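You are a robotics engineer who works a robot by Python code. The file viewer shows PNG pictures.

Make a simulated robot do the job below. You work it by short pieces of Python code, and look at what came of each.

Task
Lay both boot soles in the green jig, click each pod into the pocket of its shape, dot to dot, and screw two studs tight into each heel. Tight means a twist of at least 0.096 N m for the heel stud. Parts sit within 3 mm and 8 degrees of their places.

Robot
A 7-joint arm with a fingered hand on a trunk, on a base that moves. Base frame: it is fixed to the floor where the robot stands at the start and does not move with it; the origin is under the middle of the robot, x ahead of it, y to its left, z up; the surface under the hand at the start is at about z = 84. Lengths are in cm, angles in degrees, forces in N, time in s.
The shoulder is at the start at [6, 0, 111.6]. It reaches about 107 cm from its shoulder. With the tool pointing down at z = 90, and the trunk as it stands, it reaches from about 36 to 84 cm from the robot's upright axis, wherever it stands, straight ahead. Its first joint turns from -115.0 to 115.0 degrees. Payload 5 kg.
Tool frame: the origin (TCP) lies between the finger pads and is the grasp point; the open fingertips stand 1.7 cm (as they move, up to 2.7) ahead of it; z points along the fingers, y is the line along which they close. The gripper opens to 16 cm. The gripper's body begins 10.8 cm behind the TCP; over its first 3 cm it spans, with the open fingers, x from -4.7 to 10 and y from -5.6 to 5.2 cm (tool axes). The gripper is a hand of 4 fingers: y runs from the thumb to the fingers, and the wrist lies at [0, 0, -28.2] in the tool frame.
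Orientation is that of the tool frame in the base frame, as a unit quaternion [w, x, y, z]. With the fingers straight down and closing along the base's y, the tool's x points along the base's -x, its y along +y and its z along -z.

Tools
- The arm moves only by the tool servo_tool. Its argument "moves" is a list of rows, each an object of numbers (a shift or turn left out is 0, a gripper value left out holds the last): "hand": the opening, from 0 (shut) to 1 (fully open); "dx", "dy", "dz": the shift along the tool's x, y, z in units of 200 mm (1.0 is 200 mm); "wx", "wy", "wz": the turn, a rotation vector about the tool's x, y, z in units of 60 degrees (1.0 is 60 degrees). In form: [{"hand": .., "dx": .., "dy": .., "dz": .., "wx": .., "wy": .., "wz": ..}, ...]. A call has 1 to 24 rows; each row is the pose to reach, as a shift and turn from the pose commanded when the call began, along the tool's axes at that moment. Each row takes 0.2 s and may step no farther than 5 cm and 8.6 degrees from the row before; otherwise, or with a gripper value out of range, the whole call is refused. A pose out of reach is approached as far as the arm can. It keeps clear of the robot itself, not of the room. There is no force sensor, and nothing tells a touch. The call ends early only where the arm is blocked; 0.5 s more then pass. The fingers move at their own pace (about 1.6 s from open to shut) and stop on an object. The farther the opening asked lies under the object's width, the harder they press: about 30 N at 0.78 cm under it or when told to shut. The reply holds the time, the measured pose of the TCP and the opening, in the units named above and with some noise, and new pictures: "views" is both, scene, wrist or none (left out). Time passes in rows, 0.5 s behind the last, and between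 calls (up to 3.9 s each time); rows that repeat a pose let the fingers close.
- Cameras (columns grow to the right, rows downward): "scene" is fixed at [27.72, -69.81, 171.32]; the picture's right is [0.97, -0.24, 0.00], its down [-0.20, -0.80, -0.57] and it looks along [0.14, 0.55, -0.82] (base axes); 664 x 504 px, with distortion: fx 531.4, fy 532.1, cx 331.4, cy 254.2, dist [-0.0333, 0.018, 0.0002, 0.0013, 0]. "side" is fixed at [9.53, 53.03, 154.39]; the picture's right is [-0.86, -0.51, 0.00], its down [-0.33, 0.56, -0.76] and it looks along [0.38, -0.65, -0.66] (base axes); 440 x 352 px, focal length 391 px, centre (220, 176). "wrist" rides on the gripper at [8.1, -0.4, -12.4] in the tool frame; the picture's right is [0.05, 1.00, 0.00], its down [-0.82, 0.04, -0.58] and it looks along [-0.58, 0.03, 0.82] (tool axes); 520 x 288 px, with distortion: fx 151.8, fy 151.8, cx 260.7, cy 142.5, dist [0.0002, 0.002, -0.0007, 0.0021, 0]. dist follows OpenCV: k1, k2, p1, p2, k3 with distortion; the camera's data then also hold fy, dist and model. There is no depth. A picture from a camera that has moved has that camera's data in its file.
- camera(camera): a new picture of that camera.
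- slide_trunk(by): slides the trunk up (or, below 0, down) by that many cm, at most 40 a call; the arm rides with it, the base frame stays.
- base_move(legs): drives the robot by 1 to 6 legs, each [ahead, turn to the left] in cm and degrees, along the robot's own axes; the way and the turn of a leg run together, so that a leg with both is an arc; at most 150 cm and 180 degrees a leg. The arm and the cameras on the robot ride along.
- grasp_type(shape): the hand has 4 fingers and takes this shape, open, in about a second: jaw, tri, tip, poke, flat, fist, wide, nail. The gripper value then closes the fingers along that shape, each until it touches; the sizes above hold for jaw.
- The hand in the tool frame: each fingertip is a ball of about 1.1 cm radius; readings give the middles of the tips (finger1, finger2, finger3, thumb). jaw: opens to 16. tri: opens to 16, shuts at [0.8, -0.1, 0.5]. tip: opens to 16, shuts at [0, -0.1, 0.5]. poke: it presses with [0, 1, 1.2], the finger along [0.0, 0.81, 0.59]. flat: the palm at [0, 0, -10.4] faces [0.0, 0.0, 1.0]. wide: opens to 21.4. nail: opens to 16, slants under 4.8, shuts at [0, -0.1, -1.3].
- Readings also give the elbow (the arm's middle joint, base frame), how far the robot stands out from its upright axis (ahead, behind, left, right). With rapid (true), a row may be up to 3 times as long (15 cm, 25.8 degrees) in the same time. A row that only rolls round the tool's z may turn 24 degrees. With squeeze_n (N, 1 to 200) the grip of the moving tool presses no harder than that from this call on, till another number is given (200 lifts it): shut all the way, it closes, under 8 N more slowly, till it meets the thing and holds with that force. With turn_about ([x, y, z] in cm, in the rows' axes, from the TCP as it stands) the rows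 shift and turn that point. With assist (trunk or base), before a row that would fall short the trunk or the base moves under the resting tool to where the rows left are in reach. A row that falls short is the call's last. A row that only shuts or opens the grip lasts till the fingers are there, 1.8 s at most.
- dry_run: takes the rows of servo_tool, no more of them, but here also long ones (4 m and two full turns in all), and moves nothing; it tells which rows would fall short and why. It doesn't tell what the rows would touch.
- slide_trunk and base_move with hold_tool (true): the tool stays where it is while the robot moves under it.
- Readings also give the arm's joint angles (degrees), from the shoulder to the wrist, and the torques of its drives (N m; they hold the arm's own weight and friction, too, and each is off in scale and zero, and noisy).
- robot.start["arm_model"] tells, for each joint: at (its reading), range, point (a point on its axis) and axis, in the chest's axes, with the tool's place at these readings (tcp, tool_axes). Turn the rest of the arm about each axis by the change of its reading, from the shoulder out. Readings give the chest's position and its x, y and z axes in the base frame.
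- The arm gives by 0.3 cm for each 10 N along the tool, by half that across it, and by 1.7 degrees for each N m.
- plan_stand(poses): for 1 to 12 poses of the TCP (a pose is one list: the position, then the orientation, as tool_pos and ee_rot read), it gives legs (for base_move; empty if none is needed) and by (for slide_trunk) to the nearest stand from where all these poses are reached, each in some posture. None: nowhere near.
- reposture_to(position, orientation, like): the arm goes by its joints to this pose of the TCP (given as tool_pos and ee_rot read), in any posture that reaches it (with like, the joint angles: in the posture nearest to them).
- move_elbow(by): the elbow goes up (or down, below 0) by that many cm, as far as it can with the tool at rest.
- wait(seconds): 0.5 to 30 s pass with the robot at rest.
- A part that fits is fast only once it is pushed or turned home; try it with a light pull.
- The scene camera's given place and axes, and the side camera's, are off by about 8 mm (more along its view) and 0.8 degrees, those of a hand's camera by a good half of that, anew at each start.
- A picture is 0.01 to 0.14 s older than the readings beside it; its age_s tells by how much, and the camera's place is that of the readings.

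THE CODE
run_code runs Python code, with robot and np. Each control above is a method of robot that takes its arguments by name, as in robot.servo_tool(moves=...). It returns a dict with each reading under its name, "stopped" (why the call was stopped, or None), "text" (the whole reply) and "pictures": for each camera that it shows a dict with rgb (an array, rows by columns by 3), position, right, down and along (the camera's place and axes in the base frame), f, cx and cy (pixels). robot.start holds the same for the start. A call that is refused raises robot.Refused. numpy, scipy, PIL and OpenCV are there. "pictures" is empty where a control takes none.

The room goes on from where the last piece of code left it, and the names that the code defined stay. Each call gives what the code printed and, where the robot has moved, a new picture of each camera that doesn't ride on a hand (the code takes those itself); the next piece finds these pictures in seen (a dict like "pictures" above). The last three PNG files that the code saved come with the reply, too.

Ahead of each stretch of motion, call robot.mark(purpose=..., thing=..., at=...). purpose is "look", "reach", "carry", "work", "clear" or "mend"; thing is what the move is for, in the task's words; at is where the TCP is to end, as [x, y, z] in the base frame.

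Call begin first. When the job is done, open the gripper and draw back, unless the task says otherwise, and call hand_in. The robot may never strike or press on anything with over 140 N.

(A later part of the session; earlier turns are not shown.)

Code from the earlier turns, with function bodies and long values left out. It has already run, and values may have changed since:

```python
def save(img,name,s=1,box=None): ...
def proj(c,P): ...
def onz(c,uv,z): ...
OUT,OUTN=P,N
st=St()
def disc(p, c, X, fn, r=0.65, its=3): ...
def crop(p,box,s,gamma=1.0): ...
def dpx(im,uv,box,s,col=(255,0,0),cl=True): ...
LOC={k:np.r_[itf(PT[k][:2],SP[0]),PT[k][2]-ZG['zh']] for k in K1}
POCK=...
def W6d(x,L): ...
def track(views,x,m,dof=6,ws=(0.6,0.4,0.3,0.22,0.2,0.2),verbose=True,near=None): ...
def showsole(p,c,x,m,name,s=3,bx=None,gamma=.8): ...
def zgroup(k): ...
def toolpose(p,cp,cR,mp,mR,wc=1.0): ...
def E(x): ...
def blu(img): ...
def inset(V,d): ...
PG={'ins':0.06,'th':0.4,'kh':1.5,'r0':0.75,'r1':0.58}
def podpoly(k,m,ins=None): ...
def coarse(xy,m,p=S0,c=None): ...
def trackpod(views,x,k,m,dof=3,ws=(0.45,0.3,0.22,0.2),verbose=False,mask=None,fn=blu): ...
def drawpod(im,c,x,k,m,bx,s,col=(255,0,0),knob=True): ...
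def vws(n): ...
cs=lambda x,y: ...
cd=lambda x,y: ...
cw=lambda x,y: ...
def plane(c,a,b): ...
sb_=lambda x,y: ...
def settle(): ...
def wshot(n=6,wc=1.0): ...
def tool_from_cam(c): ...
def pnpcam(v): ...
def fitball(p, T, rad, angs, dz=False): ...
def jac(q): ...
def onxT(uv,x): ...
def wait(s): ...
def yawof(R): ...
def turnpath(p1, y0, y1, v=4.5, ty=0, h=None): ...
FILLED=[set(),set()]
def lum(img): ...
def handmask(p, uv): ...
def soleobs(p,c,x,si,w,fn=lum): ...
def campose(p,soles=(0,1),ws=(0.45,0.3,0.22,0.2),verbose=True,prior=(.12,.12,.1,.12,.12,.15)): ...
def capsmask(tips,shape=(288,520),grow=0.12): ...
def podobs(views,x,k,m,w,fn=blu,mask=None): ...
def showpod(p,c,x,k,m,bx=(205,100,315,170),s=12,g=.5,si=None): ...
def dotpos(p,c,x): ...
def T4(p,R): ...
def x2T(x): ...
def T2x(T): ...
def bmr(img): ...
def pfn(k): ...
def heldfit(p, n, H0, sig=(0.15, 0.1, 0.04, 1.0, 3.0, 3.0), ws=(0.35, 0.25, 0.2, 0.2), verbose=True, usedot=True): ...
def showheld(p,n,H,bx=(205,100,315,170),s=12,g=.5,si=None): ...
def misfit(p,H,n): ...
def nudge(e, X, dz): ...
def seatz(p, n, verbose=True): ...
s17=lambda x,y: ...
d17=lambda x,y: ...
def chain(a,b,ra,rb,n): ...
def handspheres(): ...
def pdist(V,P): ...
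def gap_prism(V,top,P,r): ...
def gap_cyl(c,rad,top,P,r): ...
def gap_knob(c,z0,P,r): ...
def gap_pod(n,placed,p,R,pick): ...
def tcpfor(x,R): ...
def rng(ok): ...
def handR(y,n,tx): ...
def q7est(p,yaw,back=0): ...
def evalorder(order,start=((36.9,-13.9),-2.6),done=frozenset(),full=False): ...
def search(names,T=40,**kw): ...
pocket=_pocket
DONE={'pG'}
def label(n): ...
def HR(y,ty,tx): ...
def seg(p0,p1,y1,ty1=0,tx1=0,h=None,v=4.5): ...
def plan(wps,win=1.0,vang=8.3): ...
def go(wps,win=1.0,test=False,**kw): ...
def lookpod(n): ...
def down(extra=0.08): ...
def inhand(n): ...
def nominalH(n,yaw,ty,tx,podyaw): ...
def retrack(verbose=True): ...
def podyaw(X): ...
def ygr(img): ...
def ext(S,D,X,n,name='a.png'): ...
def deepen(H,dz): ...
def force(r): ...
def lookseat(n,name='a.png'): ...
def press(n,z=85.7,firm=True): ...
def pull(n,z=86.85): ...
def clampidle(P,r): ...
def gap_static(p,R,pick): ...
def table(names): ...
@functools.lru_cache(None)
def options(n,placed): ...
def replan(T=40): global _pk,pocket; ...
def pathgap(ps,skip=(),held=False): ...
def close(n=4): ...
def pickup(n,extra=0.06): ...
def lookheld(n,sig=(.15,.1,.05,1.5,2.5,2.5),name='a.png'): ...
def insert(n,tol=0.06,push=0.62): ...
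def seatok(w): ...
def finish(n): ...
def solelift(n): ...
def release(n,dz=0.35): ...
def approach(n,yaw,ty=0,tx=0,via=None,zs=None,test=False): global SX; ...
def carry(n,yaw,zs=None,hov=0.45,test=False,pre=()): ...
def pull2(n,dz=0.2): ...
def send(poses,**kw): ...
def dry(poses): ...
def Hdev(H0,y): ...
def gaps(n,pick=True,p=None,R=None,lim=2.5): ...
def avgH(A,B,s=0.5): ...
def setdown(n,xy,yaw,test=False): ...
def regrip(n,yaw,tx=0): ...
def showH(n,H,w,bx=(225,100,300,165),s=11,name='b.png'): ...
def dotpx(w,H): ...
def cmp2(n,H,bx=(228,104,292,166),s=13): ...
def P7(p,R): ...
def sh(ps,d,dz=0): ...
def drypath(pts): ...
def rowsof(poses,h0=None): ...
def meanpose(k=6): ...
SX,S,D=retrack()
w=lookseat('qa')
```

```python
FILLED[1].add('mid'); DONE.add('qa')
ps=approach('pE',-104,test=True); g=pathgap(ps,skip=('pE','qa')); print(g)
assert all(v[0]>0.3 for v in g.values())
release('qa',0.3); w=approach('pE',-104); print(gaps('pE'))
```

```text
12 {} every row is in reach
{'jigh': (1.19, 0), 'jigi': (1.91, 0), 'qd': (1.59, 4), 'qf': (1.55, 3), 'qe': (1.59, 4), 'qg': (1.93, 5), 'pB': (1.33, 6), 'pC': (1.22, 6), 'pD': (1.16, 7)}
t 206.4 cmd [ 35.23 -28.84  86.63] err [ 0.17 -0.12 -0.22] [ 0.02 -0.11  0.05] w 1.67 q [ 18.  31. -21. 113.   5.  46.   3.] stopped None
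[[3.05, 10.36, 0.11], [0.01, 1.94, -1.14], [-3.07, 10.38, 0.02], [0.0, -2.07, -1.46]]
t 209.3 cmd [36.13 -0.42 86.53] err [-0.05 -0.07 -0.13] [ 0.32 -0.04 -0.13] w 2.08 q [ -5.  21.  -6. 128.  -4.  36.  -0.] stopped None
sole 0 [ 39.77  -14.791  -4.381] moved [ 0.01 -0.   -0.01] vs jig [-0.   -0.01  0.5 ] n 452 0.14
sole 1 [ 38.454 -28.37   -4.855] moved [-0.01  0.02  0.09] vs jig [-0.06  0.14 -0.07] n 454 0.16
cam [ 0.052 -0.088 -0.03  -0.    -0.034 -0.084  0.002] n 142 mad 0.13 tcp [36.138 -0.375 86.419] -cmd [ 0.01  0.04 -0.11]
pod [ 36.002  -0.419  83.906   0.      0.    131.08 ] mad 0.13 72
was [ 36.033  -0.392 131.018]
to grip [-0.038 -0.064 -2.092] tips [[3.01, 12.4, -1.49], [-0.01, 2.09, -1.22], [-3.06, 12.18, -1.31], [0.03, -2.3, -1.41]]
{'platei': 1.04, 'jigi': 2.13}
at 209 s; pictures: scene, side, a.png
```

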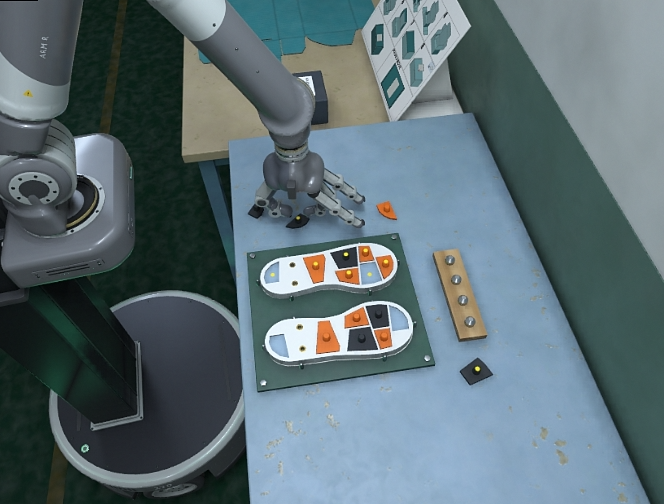

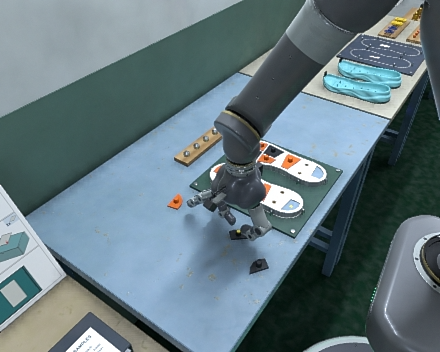

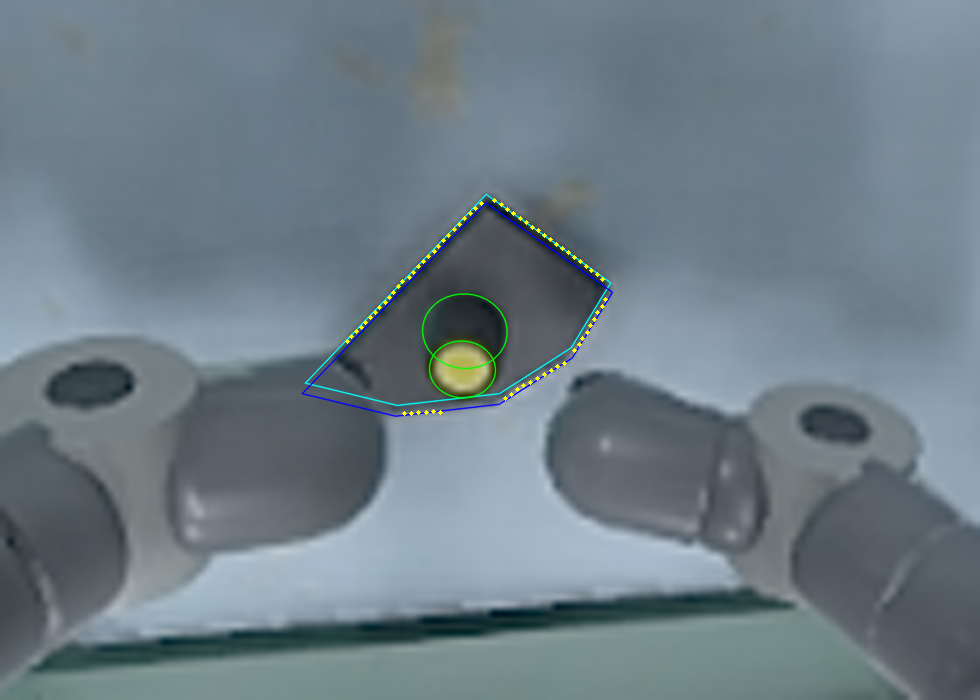

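```python
def pickup(n,extra=0.06,k=4):
    st.tq0=np.array(st.r['joint torques']); r=down(extra); print('F',round(force(r),1)); r=close(k)
    w=wshot(6); w['hm']=capsmask(r['fingertips']); st.w=w
    st.H0=nominalH(n,st.yaw,st.ty,st.tx,st.x[5]); st.H=heldfit(w,n,st.H0,(.15,.1,.05,1.5,2.5,2.5)); save(np.hstack([showheld(w,n,st.H,s=7),crop(w,(205,100,315,170),7,.5)]),'c.png')
    st.Hpick=st.H.copy(); st.wpick=st.w
    assert 0.6<r['grip_width']<1.35, 'grip?'
pickup('pE'); ps=carry('pE',-240,test=True); print(pathgap(ps,skip=('pE',)))
p,R,h=ps[-1]; print(gaps('pE',False,p-[0,0,.9],R))
```

```text
t 210.3 cmd [36.09 -0.48 84.37] err [ 0.11 -0.2   0.02] [ 0.32 -0.04 -0.13] w 2.08 q [ -4.  24.  -6. 128.  -3.  32.   0.] stopped None
[0.42, -19.52, -0.48, -7.11, 0.09, -0.16, 0.07]
F -1.3
t 212.0 cmd [36.09 -0.48 84.37] err [ 0.25 -0.3   0.12] [ 0.19 -0.43 -0.22] w 0.78 q [ -4.  24.  -6. 128.  -3.  32.   0.] stopped None
[[3.02, 10.84, -0.28], [0.0, 1.25, -1.21], [-3.03, 11.22, -0.42], [-0.09, -1.79, -1.34]] [0.32, -17.48, -0.3, -5.72, 0.08, 0.32, 0.06]
held dev [ 0.2  -0.07  0.03 -1.13 -1.91 -0.47 -0.15] at [ 0.146 -0.137  0.43 ] mad 0.09 38 sd [0.04 0.02 0.05 0.91 1.63 0.62]
23 {} every row is in reach
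{'platei': (1.27, 0), 'pG': (1.36, 8), 'pD': (1.78, 8), 'jigh': (1.1, 22)}
{'platei': 1.84}
at 212 s; pictures: scene, side, c.png
```

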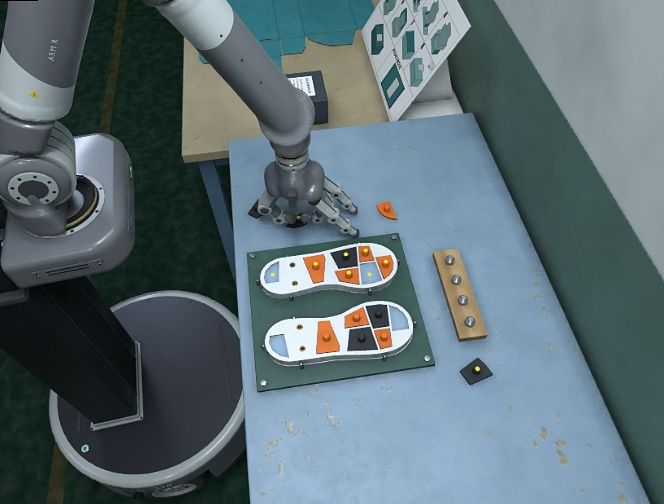

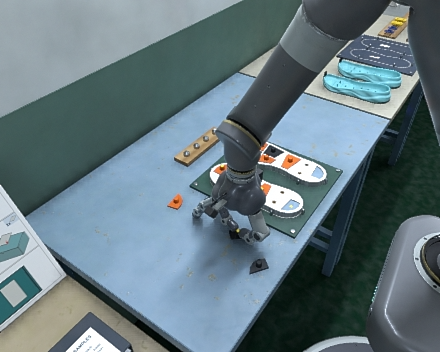

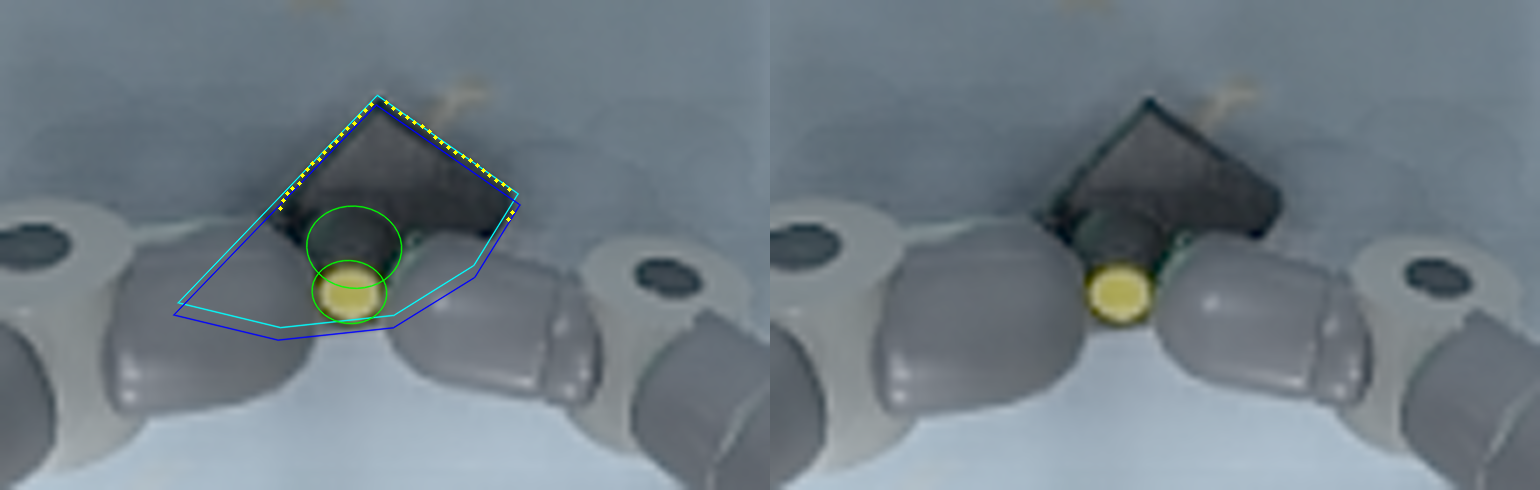

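```python
w=carry('pE',-240); misfit(w,st.Hpick,'pE'); showH('pE',st.Hpick,w); print(dotpx(st.wpick,st.Hpick),dotpx(w,st.Hpick))
```

```text
t 217.1 cmd [ 28.38 -13.2   87.29] err [ 0.02  0.03 -0.14] [ 0.1  -0.06  0.03] w 0.72 q [-11.  18. -35. 137.  12.  35. 100.] stopped None
yaw -239.9 [[2.93, 10.19, 0.25], [0.0, 1.25, -1.21], [-3.03, 11.22, -0.42], [-0.09, -1.79, -1.34]] [0.36, -13.45, -2.21, -7.64, 0.03, -0.09, 0.09]
cam [-0.004  0.008 -0.097 -0.026 -0.044  0.301 -0.026] n 111 mad 0.25 tcp [ 28.378 -13.202  87.209] -cmd [ 0.   -0.01 -0.09]
held dev [ 0.32 -0.    0.   -0.21  1.48 -0.21  0.01] at [ 0.355 -0.095  0.404] mad 0.09 41 sd [0.04 0.01 0.05 0.9  1.5  0.56]
to go [-0.07   0.208 -0.81   0.533] tilt [-0.4  1.3]
to go [-0.002  0.006 -0.784  0.274] tilt [ 2.1 -1.2]
[254.244 141.015] [255.051 141.16 ]
at 217 s; pictures: scene, side, a.png, b.png
```

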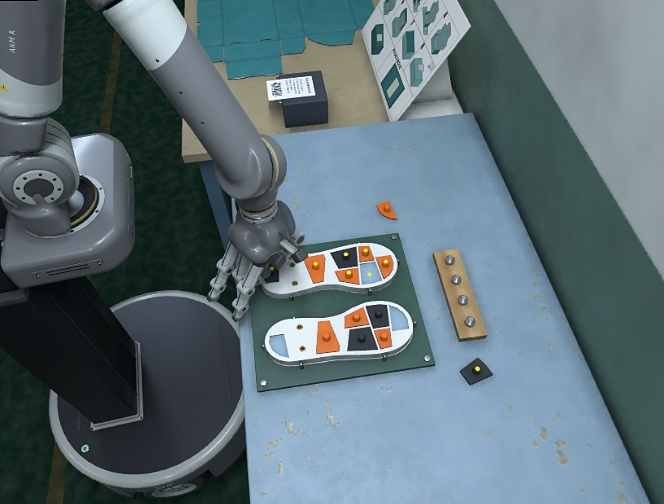

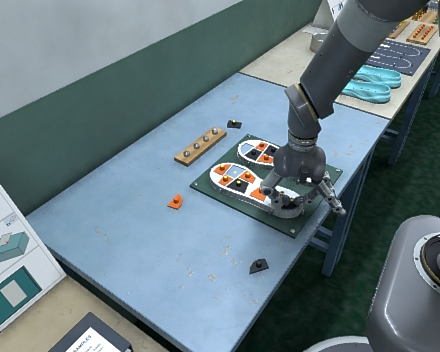

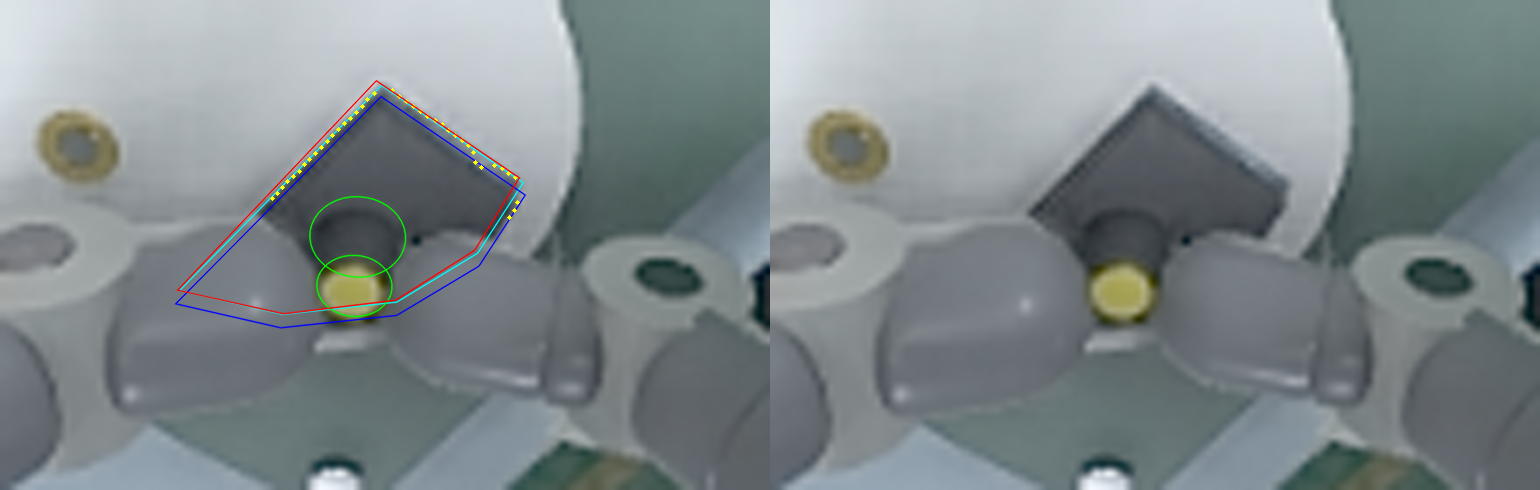

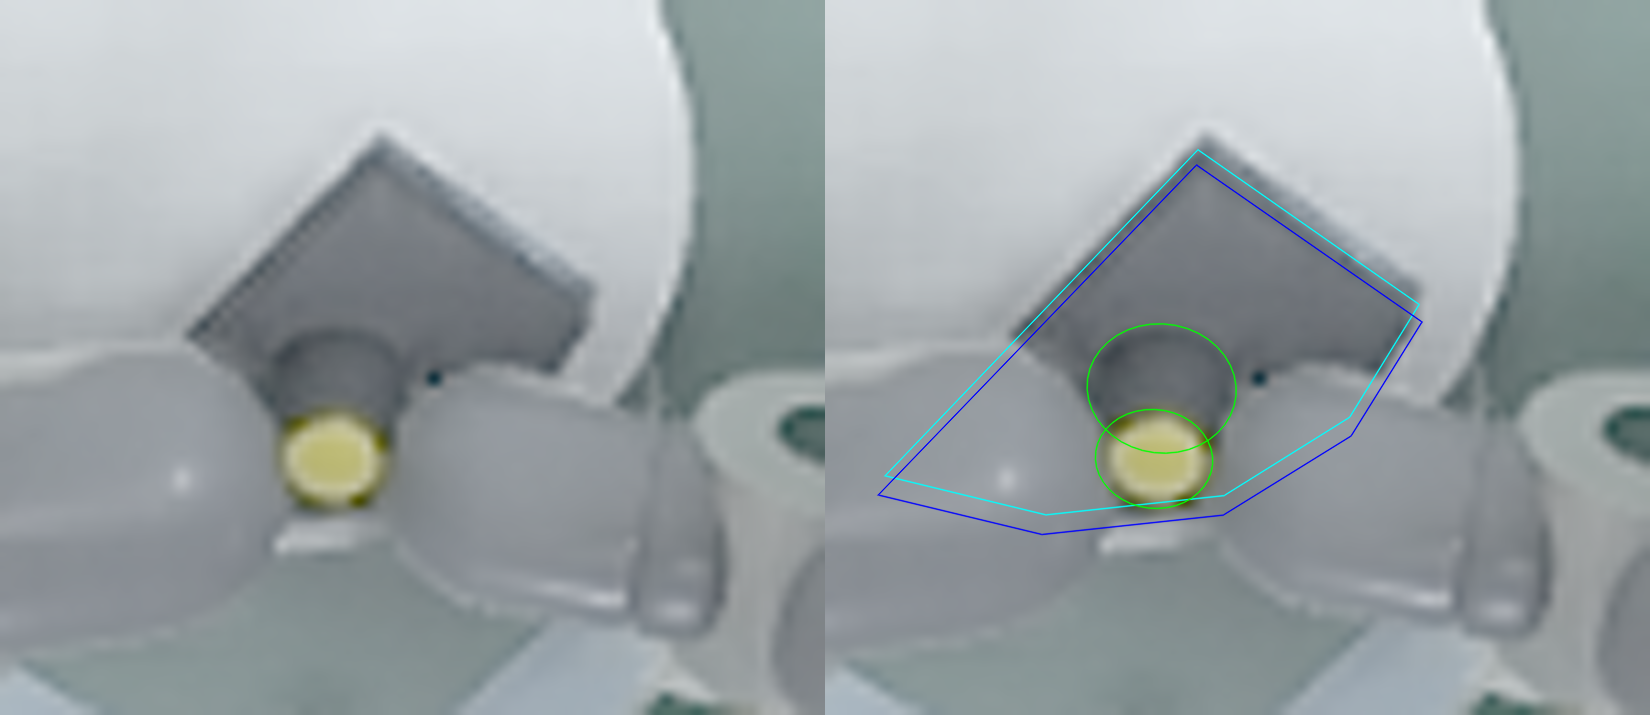

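```python
print({k:np.round(v,2) for k,v in LOC.items()})
bx=(160,60,340,200); s=7; im=crop(w,bx,s,.7)
for V in POCK.values(): dpx(im,proj(w['c'],W6d(SX[0],np.c_[V,np.zeros(len(V))])),bx,s,(255,0,0))
dpx(im,proj(w['c'],W6d(SX[0],np.c_[OUT,np.zeros(len(OUT))])),bx,s,(255,0,255))
t=np.linspace(0,2*np.pi,30)
for k in('h1a','h1b'):
    c=np.array(LOC[k][:2]); dpx(im,proj(w['c'],W6d(SX[0],np.c_[c+.575*np.c_[np.cos(t),np.sin(t)],0*t])),bx,s,(0,0,255))
save(im,'a.png')
```

```text
{'dheel': array([-11.28,   0.67,  -0.36]), 'dmid': array([-2.96,  0.72, -0.36]), 'df1': array([ 3.05,  1.91, -0.36]), 'df2': array([ 2.89, -2.23, -0.36]), 'df3': array([ 6.95,  2.19, -0.36]), 'df4': array([ 6.89, -2.32, -0.36]), 'dtoe': array([10.22, -1.  , -0.36]), 'h1a': array([-7.33,  2.03, -0.  ]), 'h1b': array([-7.32, -2.14, -0.  ])}
at 217 s; pictures: a.png
```

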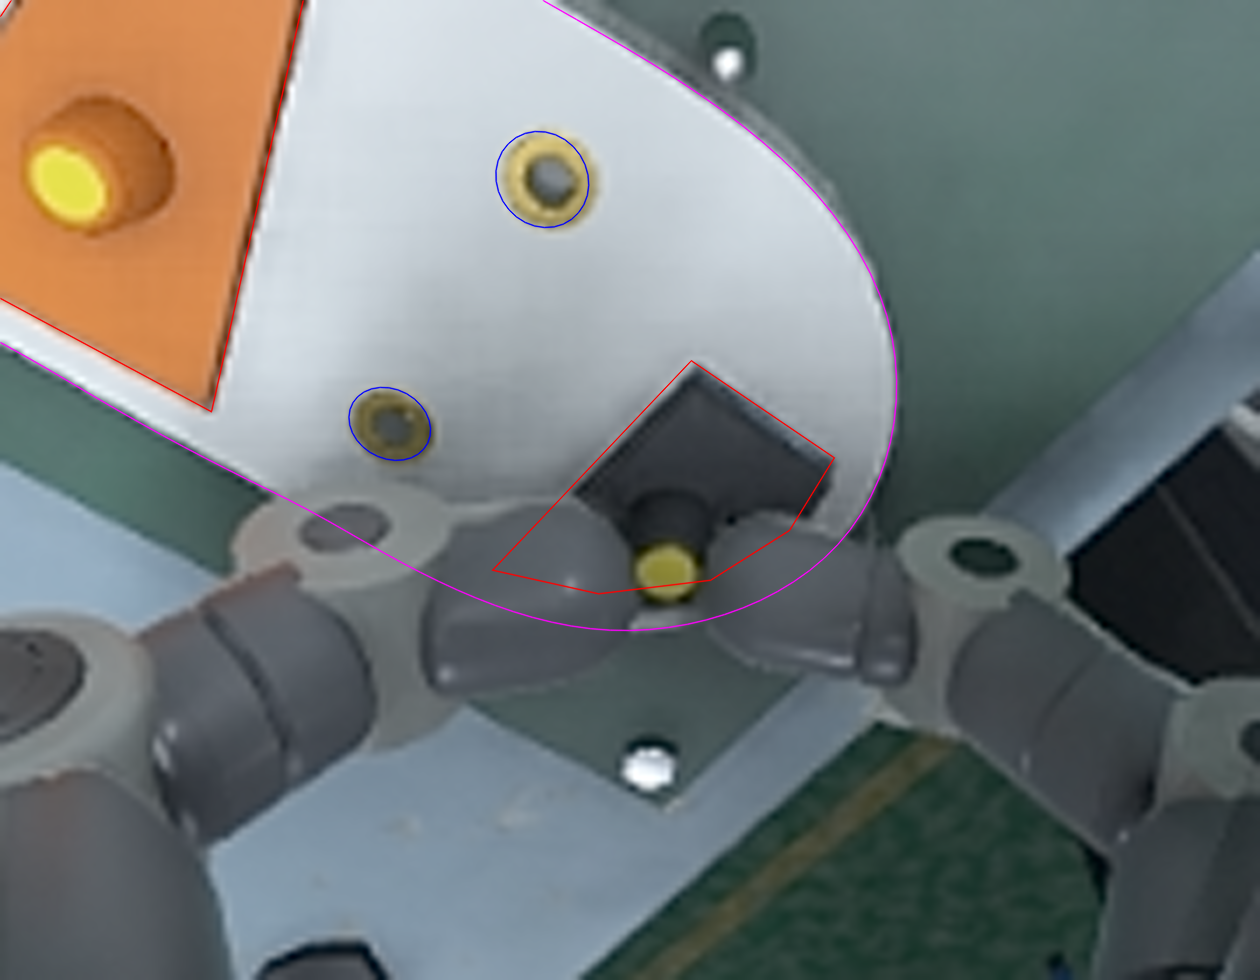

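```python
st.H=T4([0.01,0.015,0],np.eye(3))@st.Hpick; st.e,st.X=misfit(w,st.H,'pE')
insert('pE',push=0.9); w=lookseat('pE')
```

```text
to go [ 0.006  0.022 -0.784  0.274] tilt [ 2.1 -1.2]
t 218.4 cmd [ 28.38 -13.18  85.61] err [ 0.14 -0.06  0.86] [ 0.06 -0.82 -0.25] w 1.18 q [-10.  19. -34. 137.  15.  33.  98.] stopped None
F 25.1 [[2.93, 10.19, 0.25], [-0.02, 1.38, -1.35], [-3.03, 11.22, -0.42], [0.05, -1.73, -1.73]] zoff 0.09
cam [ 0.068  0.124 -0.143 -0.211 -0.352  0.2   -0.046] n 108 mad 0.21 tcp [ 28.52  -13.138  86.569] -cmd [0.14 0.04 0.96]
seat {'dot': np.float64(0.311), 'side': 0.023}
at 218 s; pictures: scene, side, a.png
```

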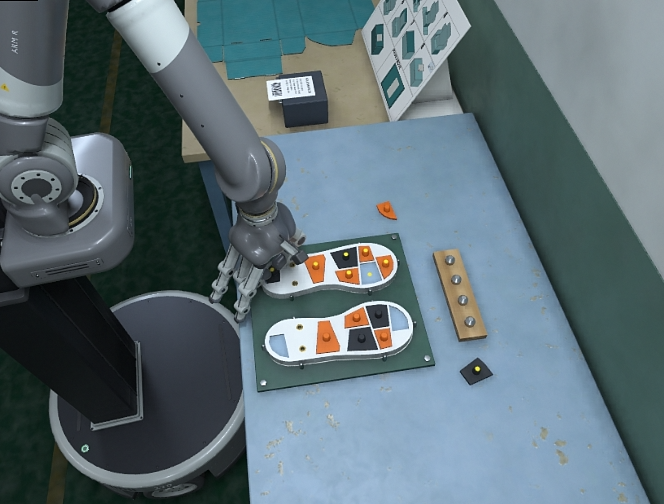

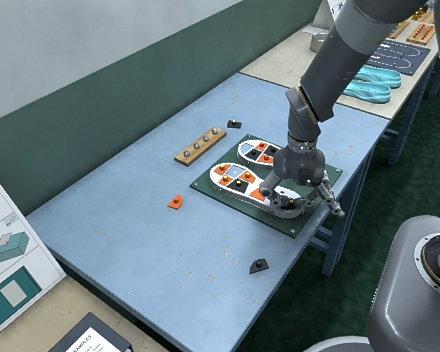

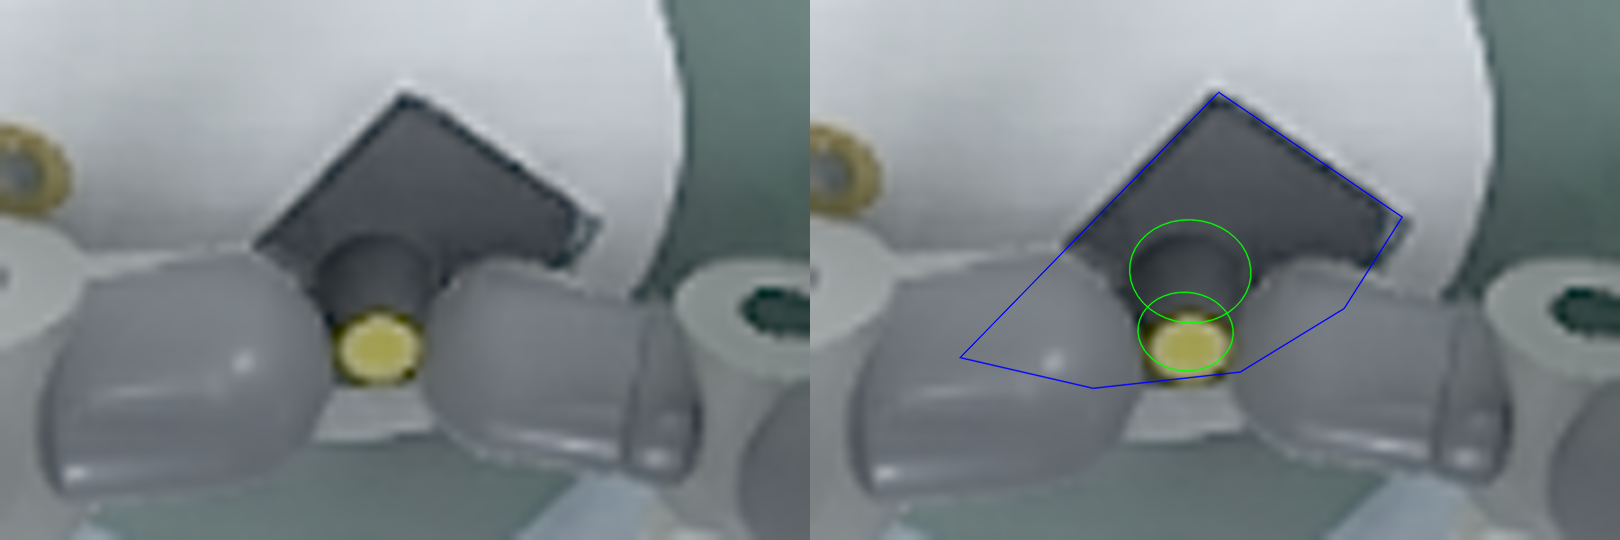

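```python
robot.mark(purpose='mend',thing=label('pE'),at=[28.38,-13.18,86.4])
p1=np.r_[st.p[:2],86.9]
r=send([(st.p+(p1-st.p)*s,st.R,st.h) for s in(.55,1)]); print('F',round(force(r),1),r['fingertips'])
w=wshot(8); w['hm']=capsmask(r['fingertips']); campose(w,(0,),prior=(.2,.2,.12,.12,.12,.3)); st.w=w; st.lastT=T4(w['tp'],w['tR'])
showH('pE',st.H,w,bx=(225,100,295,160),s=12); misfit(w,st.H,'pE'); print(dotpx(w,st.H))
```

```text
t 219.1 cmd [ 28.38 -13.18  86.9 ] err [ 0.21 -0.16 -0.07] [ 0.14 -0.21 -0.35] w 0.78 q [-11.  18. -35. 136.  13.  35.  99.] stopped None
F 0.2 [[2.93, 10.19, 0.25], [0.04, 1.34, -1.21], [-3.03, 11.22, -0.42], [-0.04, -1.7, -1.47]]
cam [ 0.063  0.094  0.031 -0.035 -0.069  0.281 -0.027] n 108 mad 0.22 tcp [ 28.464 -13.248  86.906] -cmd [ 0.08 -0.07  0.01]
to go [-0.081  0.068 -0.483  0.239] tilt [ 1.8 -1.1]
[255.509 141.391]
at 219 s; pictures: scene, side, b.png
```

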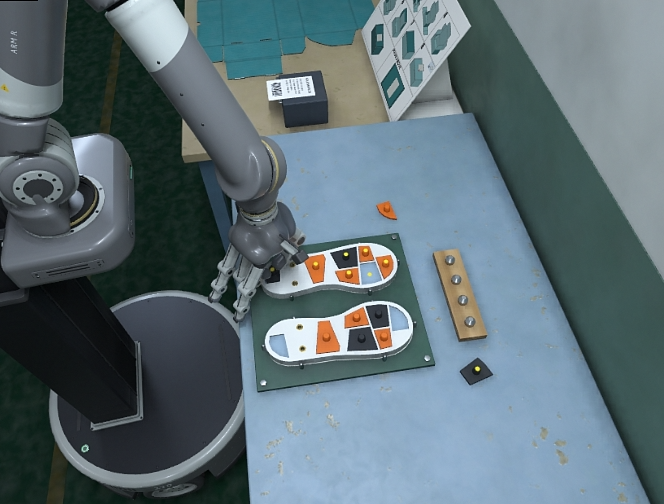

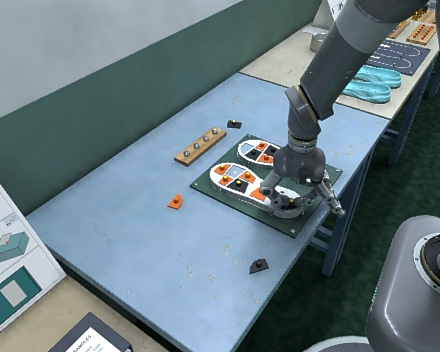

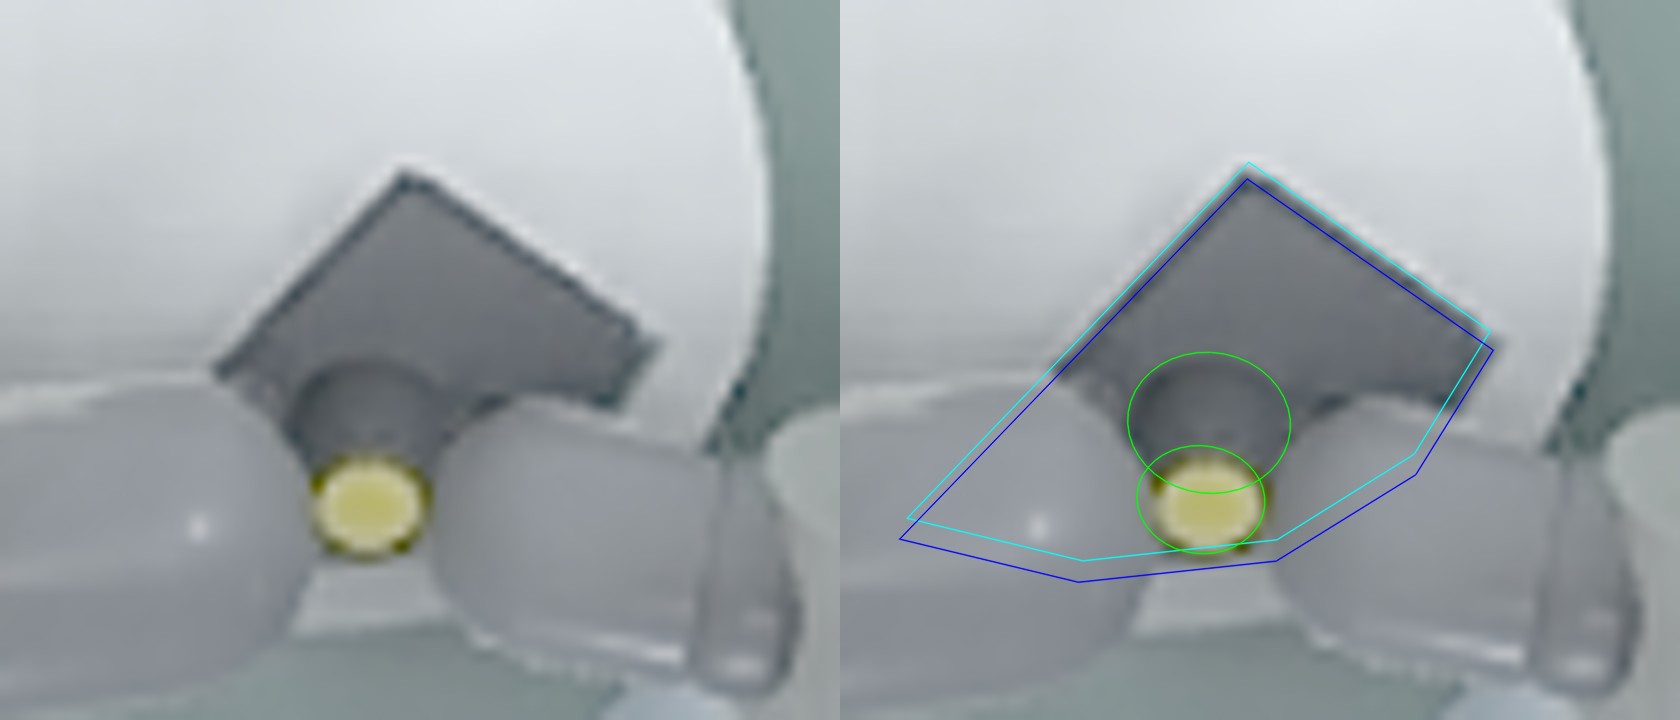

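```python
d=st.R@np.array([-0.09,0.15,0]); p1=st.p+d
r=send([(p1+[0,0,0.03],st.R,st.h),(p1-[0,0,0.2],st.R,st.h),(p1-[0,0,0.45],st.R,st.h),(p1-[0,0,0.65],st.R,st.h)]); print('F',round(force(r),1),r['fingertips'])
w=lookseat('pE')
```

```text
t 220.0 cmd [ 28.21 -13.17  86.25] err [ 0.18 -0.05  0.29] [-0.01 -0.26 -0.19] w 0.86 q [-10.  19. -34. 137.  14.  34.  99.] stopped None
F 8.7 [[2.93, 10.19, 0.25], [0.04, 1.34, -1.21], [-3.03, 11.22, -0.42], [-0.04, -1.7, -1.47]]
cam [ 0.076 -0.023 -0.031 -0.125 -0.123  0.355  0.008] n 107 mad 0.24 tcp [ 28.339 -13.221  86.545] -cmd [ 0.13 -0.05  0.29]
seat {'dot': np.float64(0.118), 'side': 0.086}
at 220 s; pictures: scene, side, a.png
```

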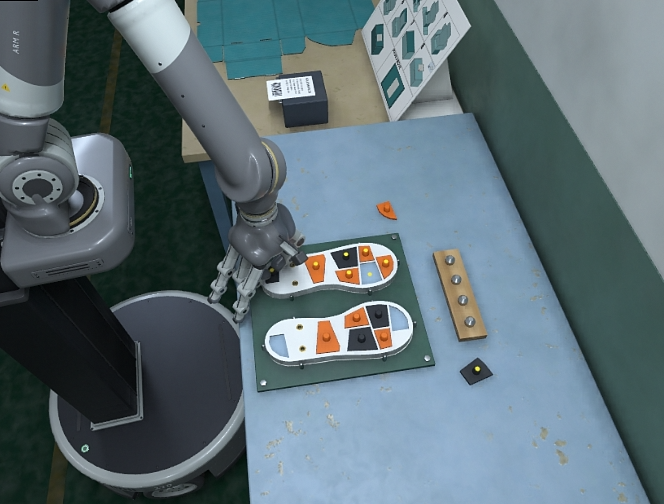

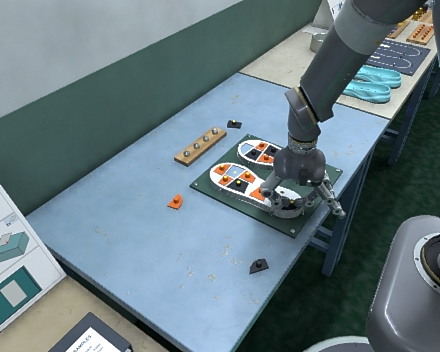

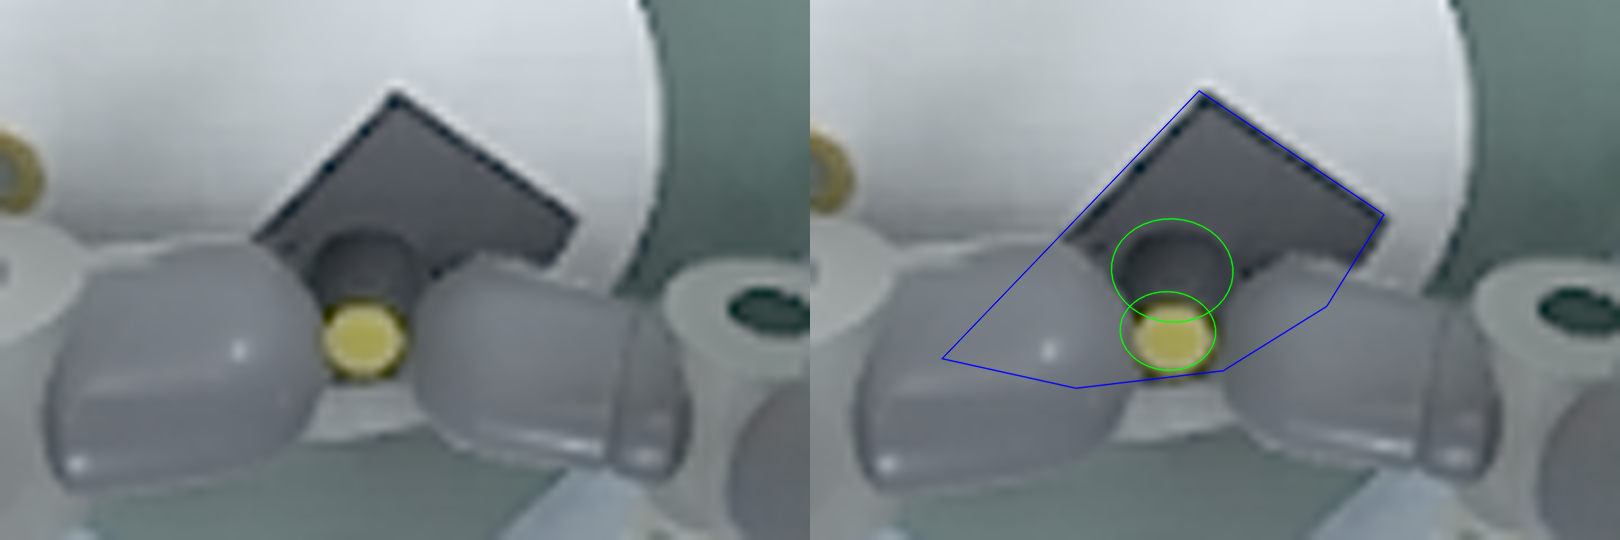

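```python
robot.mark(purpose='work',thing=label('pE'),at=[float(st.p[0]),float(st.p[1]),86.35])
r=send([(np.r_[st.p[:2],85.85],st.R,st.h),(np.r_[st.p[:2],85.55],st.R,st.h)]); print('F',round(force(r),1),r['fingertips'])
w=lookseat('pE')
```

```text
t 220.7 cmd [ 28.21 -13.17  85.55] err [ 0.25 -0.12  0.86] [ 0.08 -0.31 -0.19] w 1.19 q [-10.  19. -34. 137.  14.  33.  98.] stopped None
F 20.0 [[2.93, 10.19, 0.25], [0.02, 1.38, -1.37], [-3.03, 11.22, -0.42], [-0.1, -1.68, -1.57]]
cam [ 0.065  0.083 -0.081 -0.109 -0.167  0.283 -0.015] n 106 mad 0.26 tcp [ 28.374 -13.199  86.372] -cmd [ 0.17 -0.02  0.82]
seat {'dot': np.float64(0.118), 'side': 0.088}
at 221 s; pictures: scene, side, a.png
```

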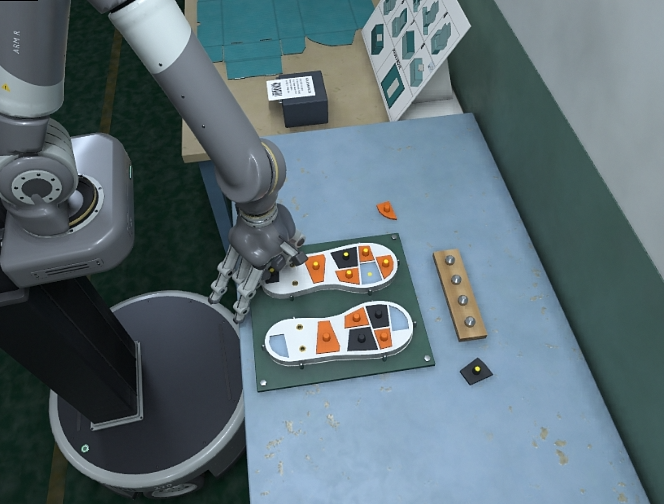

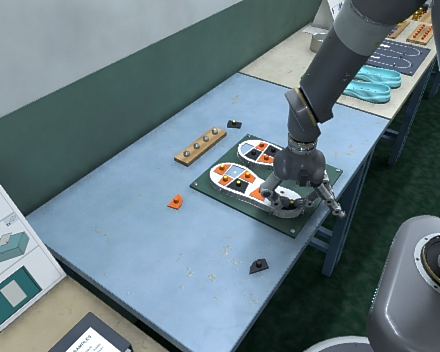

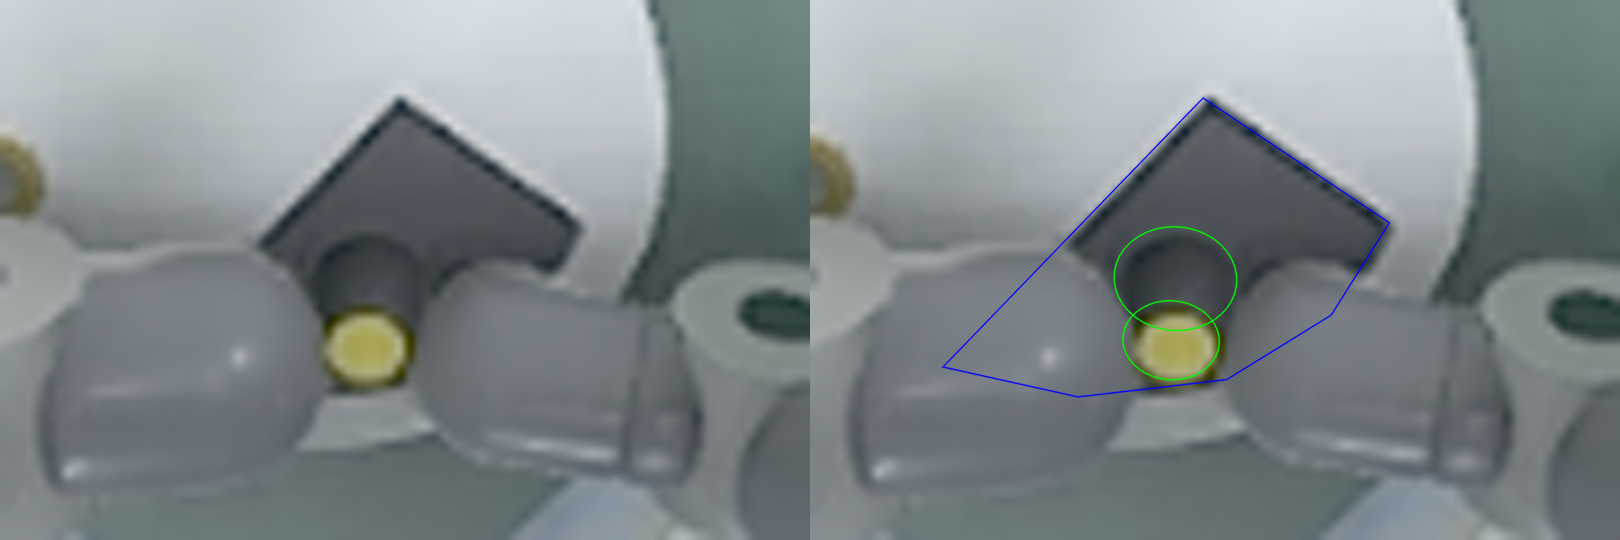

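```python
st.zoff=0.0; pull('pE',86.86); solelift('pE')
```

```text
t 221.7 cmd [ 28.21 -13.17  86.86] err [ 0.13 -0.2  -0.04] [ 0.16  0.04 -0.35] w 0.67 q [-11.  18. -35. 137.  13.  35.  99.] stopped None
F -3.4 [[2.93, 10.19, 0.25], [0.06, 1.17, -1.22], [-3.03, 11.22, -0.42], [-0.07, -1.7, -1.37]]
cam [ 0.29  -0.238  0.008 -0.856 -0.565  0.146  0.01 ] n 108 mad 0.23 tcp [ 28.282 -13.268  86.857] -cmd [ 0.08 -0.09 -0.  ]
seat {'dot': np.float64(0.085), 'side': 0.097}
sole lifted at the pod by about 0.02
fixed cams: sole [ 0.02 -0.01  0.03 -0.44 -0.03  0.1 ] rise at pod 0.018
at 222 s; pictures: scene, side, b.png
```

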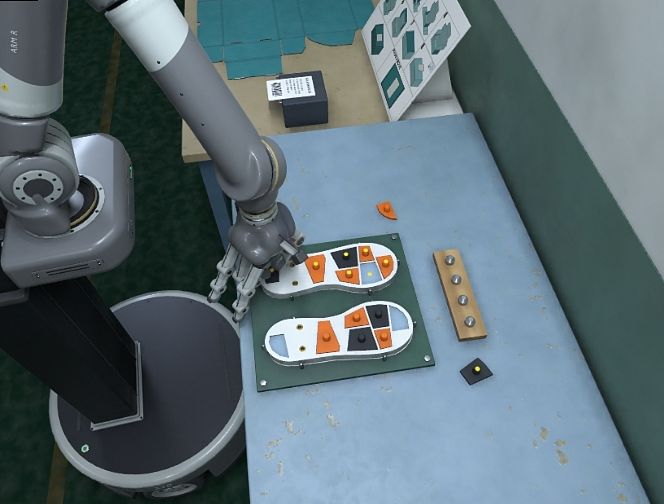

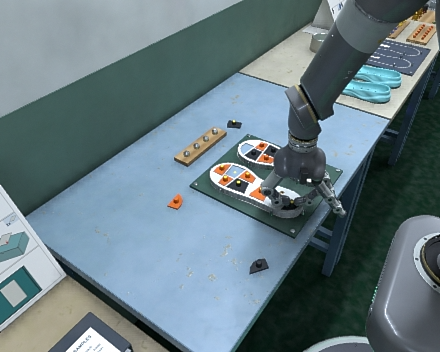

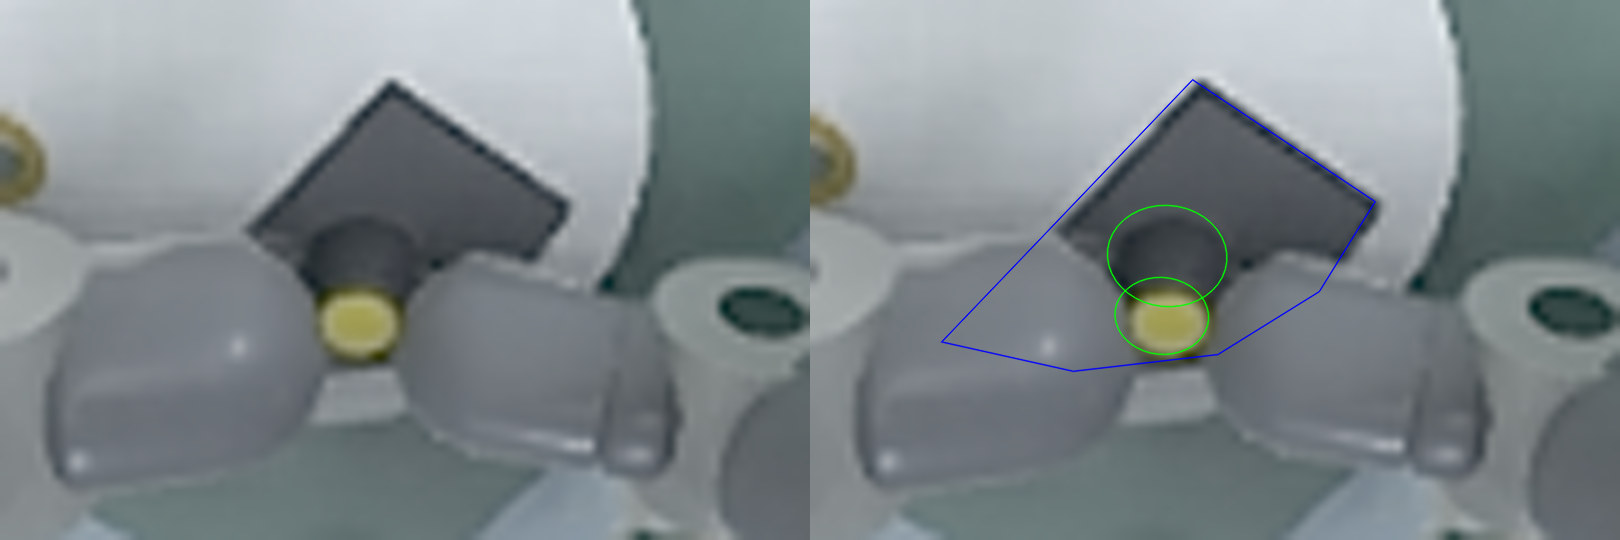

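```python
w=st.w; uv,a=disc(w,w['c'],pocket('pE')[:3]+[0,0,PG['kh']+.1],ygr,0.5,5)
K=onz(w['c'],uv,85.98+1.62); kt=w['tR'].T@(K-w['tp']); print('knob in tool',kt)
d=st.R@np.array([kt[0]-0.0,kt[1]+0.13,0]); p1=np.r_[(st.p+d)[:2],86.42]; print(d)
robot.mark(purpose='mend',thing=label('pE'),at=[float(a) for a in p1])
r=send([(st.p-[0,0,.1],st.R,1.7/16),(st.p-[0,0,.2],st.R,1.7/16),(p1,st.R,1.7/16)],squeeze_n=30); print(r['fingertips'])
r=close(3)
r=send([(np.r_[st.p[:2],85.95],st.R,st.h),(np.r_[st.p[:2],85.5],st.R,st.h)]); print('F',round(force(r),1),r['fingertips'])
w=lookseat('pE')
```

```text
knob in tool [ 0.112 -0.162 -0.743]
[ 0.084 -0.08   0.   ]
t 222.7 cmd [ 28.29 -13.25  86.42] err [ 0.35 -0.09  0.  ] [ 0.26 -0.01 -0.25] w 1.51 q [-10.  19. -34. 136.  14.  34.  99.] stopped None
[[2.93, 10.19, 0.25], [0.02, 1.58, -1.31], [-3.03, 11.13, -0.32], [0.04, -2.18, -1.49]]
t 223.8 cmd [ 28.29 -13.25  86.42] err [ 0.35 -0.12  0.03] [ 0.04 -0.16 -0.19] w 1.02 q [-10.  19. -34. 136.  14.  34.  99.] stopped None
[[2.98, 11.61, -0.68], [-0.01, 1.36, -1.28], [-3.06, 11.43, -0.5], [0.06, -1.78, -1.4]] [0.17, -13.75, -2.16, -6.19, 0.0, 0.0, 0.09]
t 224.6 cmd [ 28.29 -13.25  85.5 ] err [ 0.36 -0.21  0.85] [ 0.18 -0.37 -0.19] w 1.37 q [-10.  20. -34. 136.  15.  33.  98.] stopped None
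F 21.2 [[3.01, 10.07, 0.08], [0.01, 1.55, -1.35], [-2.96, 10.33, 0.08], [0.03, -1.83, -1.54]]
cam [ 0.053  0.016 -0.128 -0.076 -0.257  0.268 -0.05 ] n 110 mad 0.23 tcp [ 28.486 -13.307  86.292] -cmd [ 0.2  -0.05  0.79]
seat {'dot': np.float64(0.13), 'side': 0.06}
at 225 s; pictures: scene, side, a.png
```

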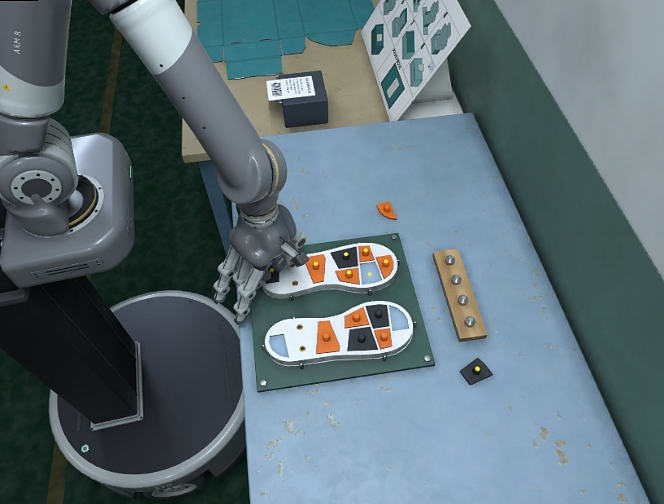

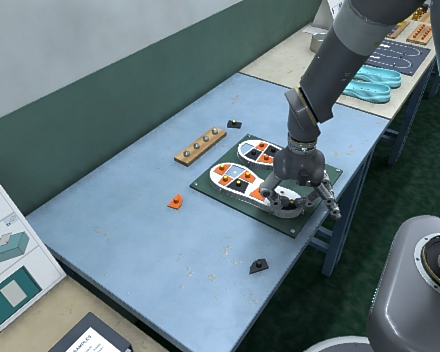

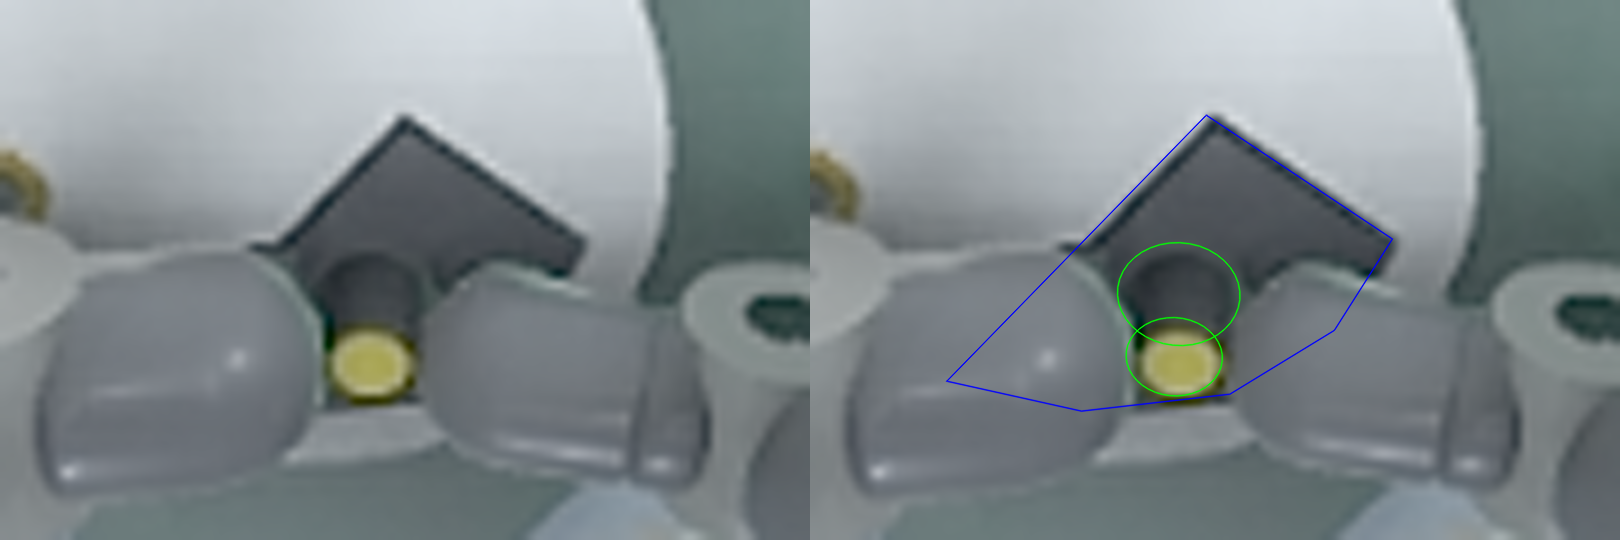

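```python
robot.mark(purpose='work',thing=label('pE'),at=[float(st.p[0]),float(st.p[1]),86.8]); pull('pE',86.84); solelift('pE')
```

```text
t 225.5 cmd [ 28.29 -13.25  86.84] err [0.25 0.   0.  ] [ 0.2  -0.11 -0.35] w 0.86 q [-11.  19. -35. 137.  13.  34.  99.] stopped None
F -0.4 [[3.02, 10.07, 0.23], [0.06, 1.4, -1.19], [-3.03, 10.08, 0.18], [0.04, -1.7, -1.41]]
cam [ 0.19  -0.35   0.105 -0.242 -0.773 -0.224  0.027] n 107 mad 0.23 tcp [ 28.413 -13.303  86.547] -cmd [ 0.12 -0.05 -0.29]
seat {'dot': np.float64(0.125), 'side': 0.117}
sole lifted at the pod by about 0.24
fixed cams: sole [-0.08  0.07  0.11 -0.46  0.41 -0.23] rise at pod 0.189
at 226 s; pictures: scene, side, b.png
```

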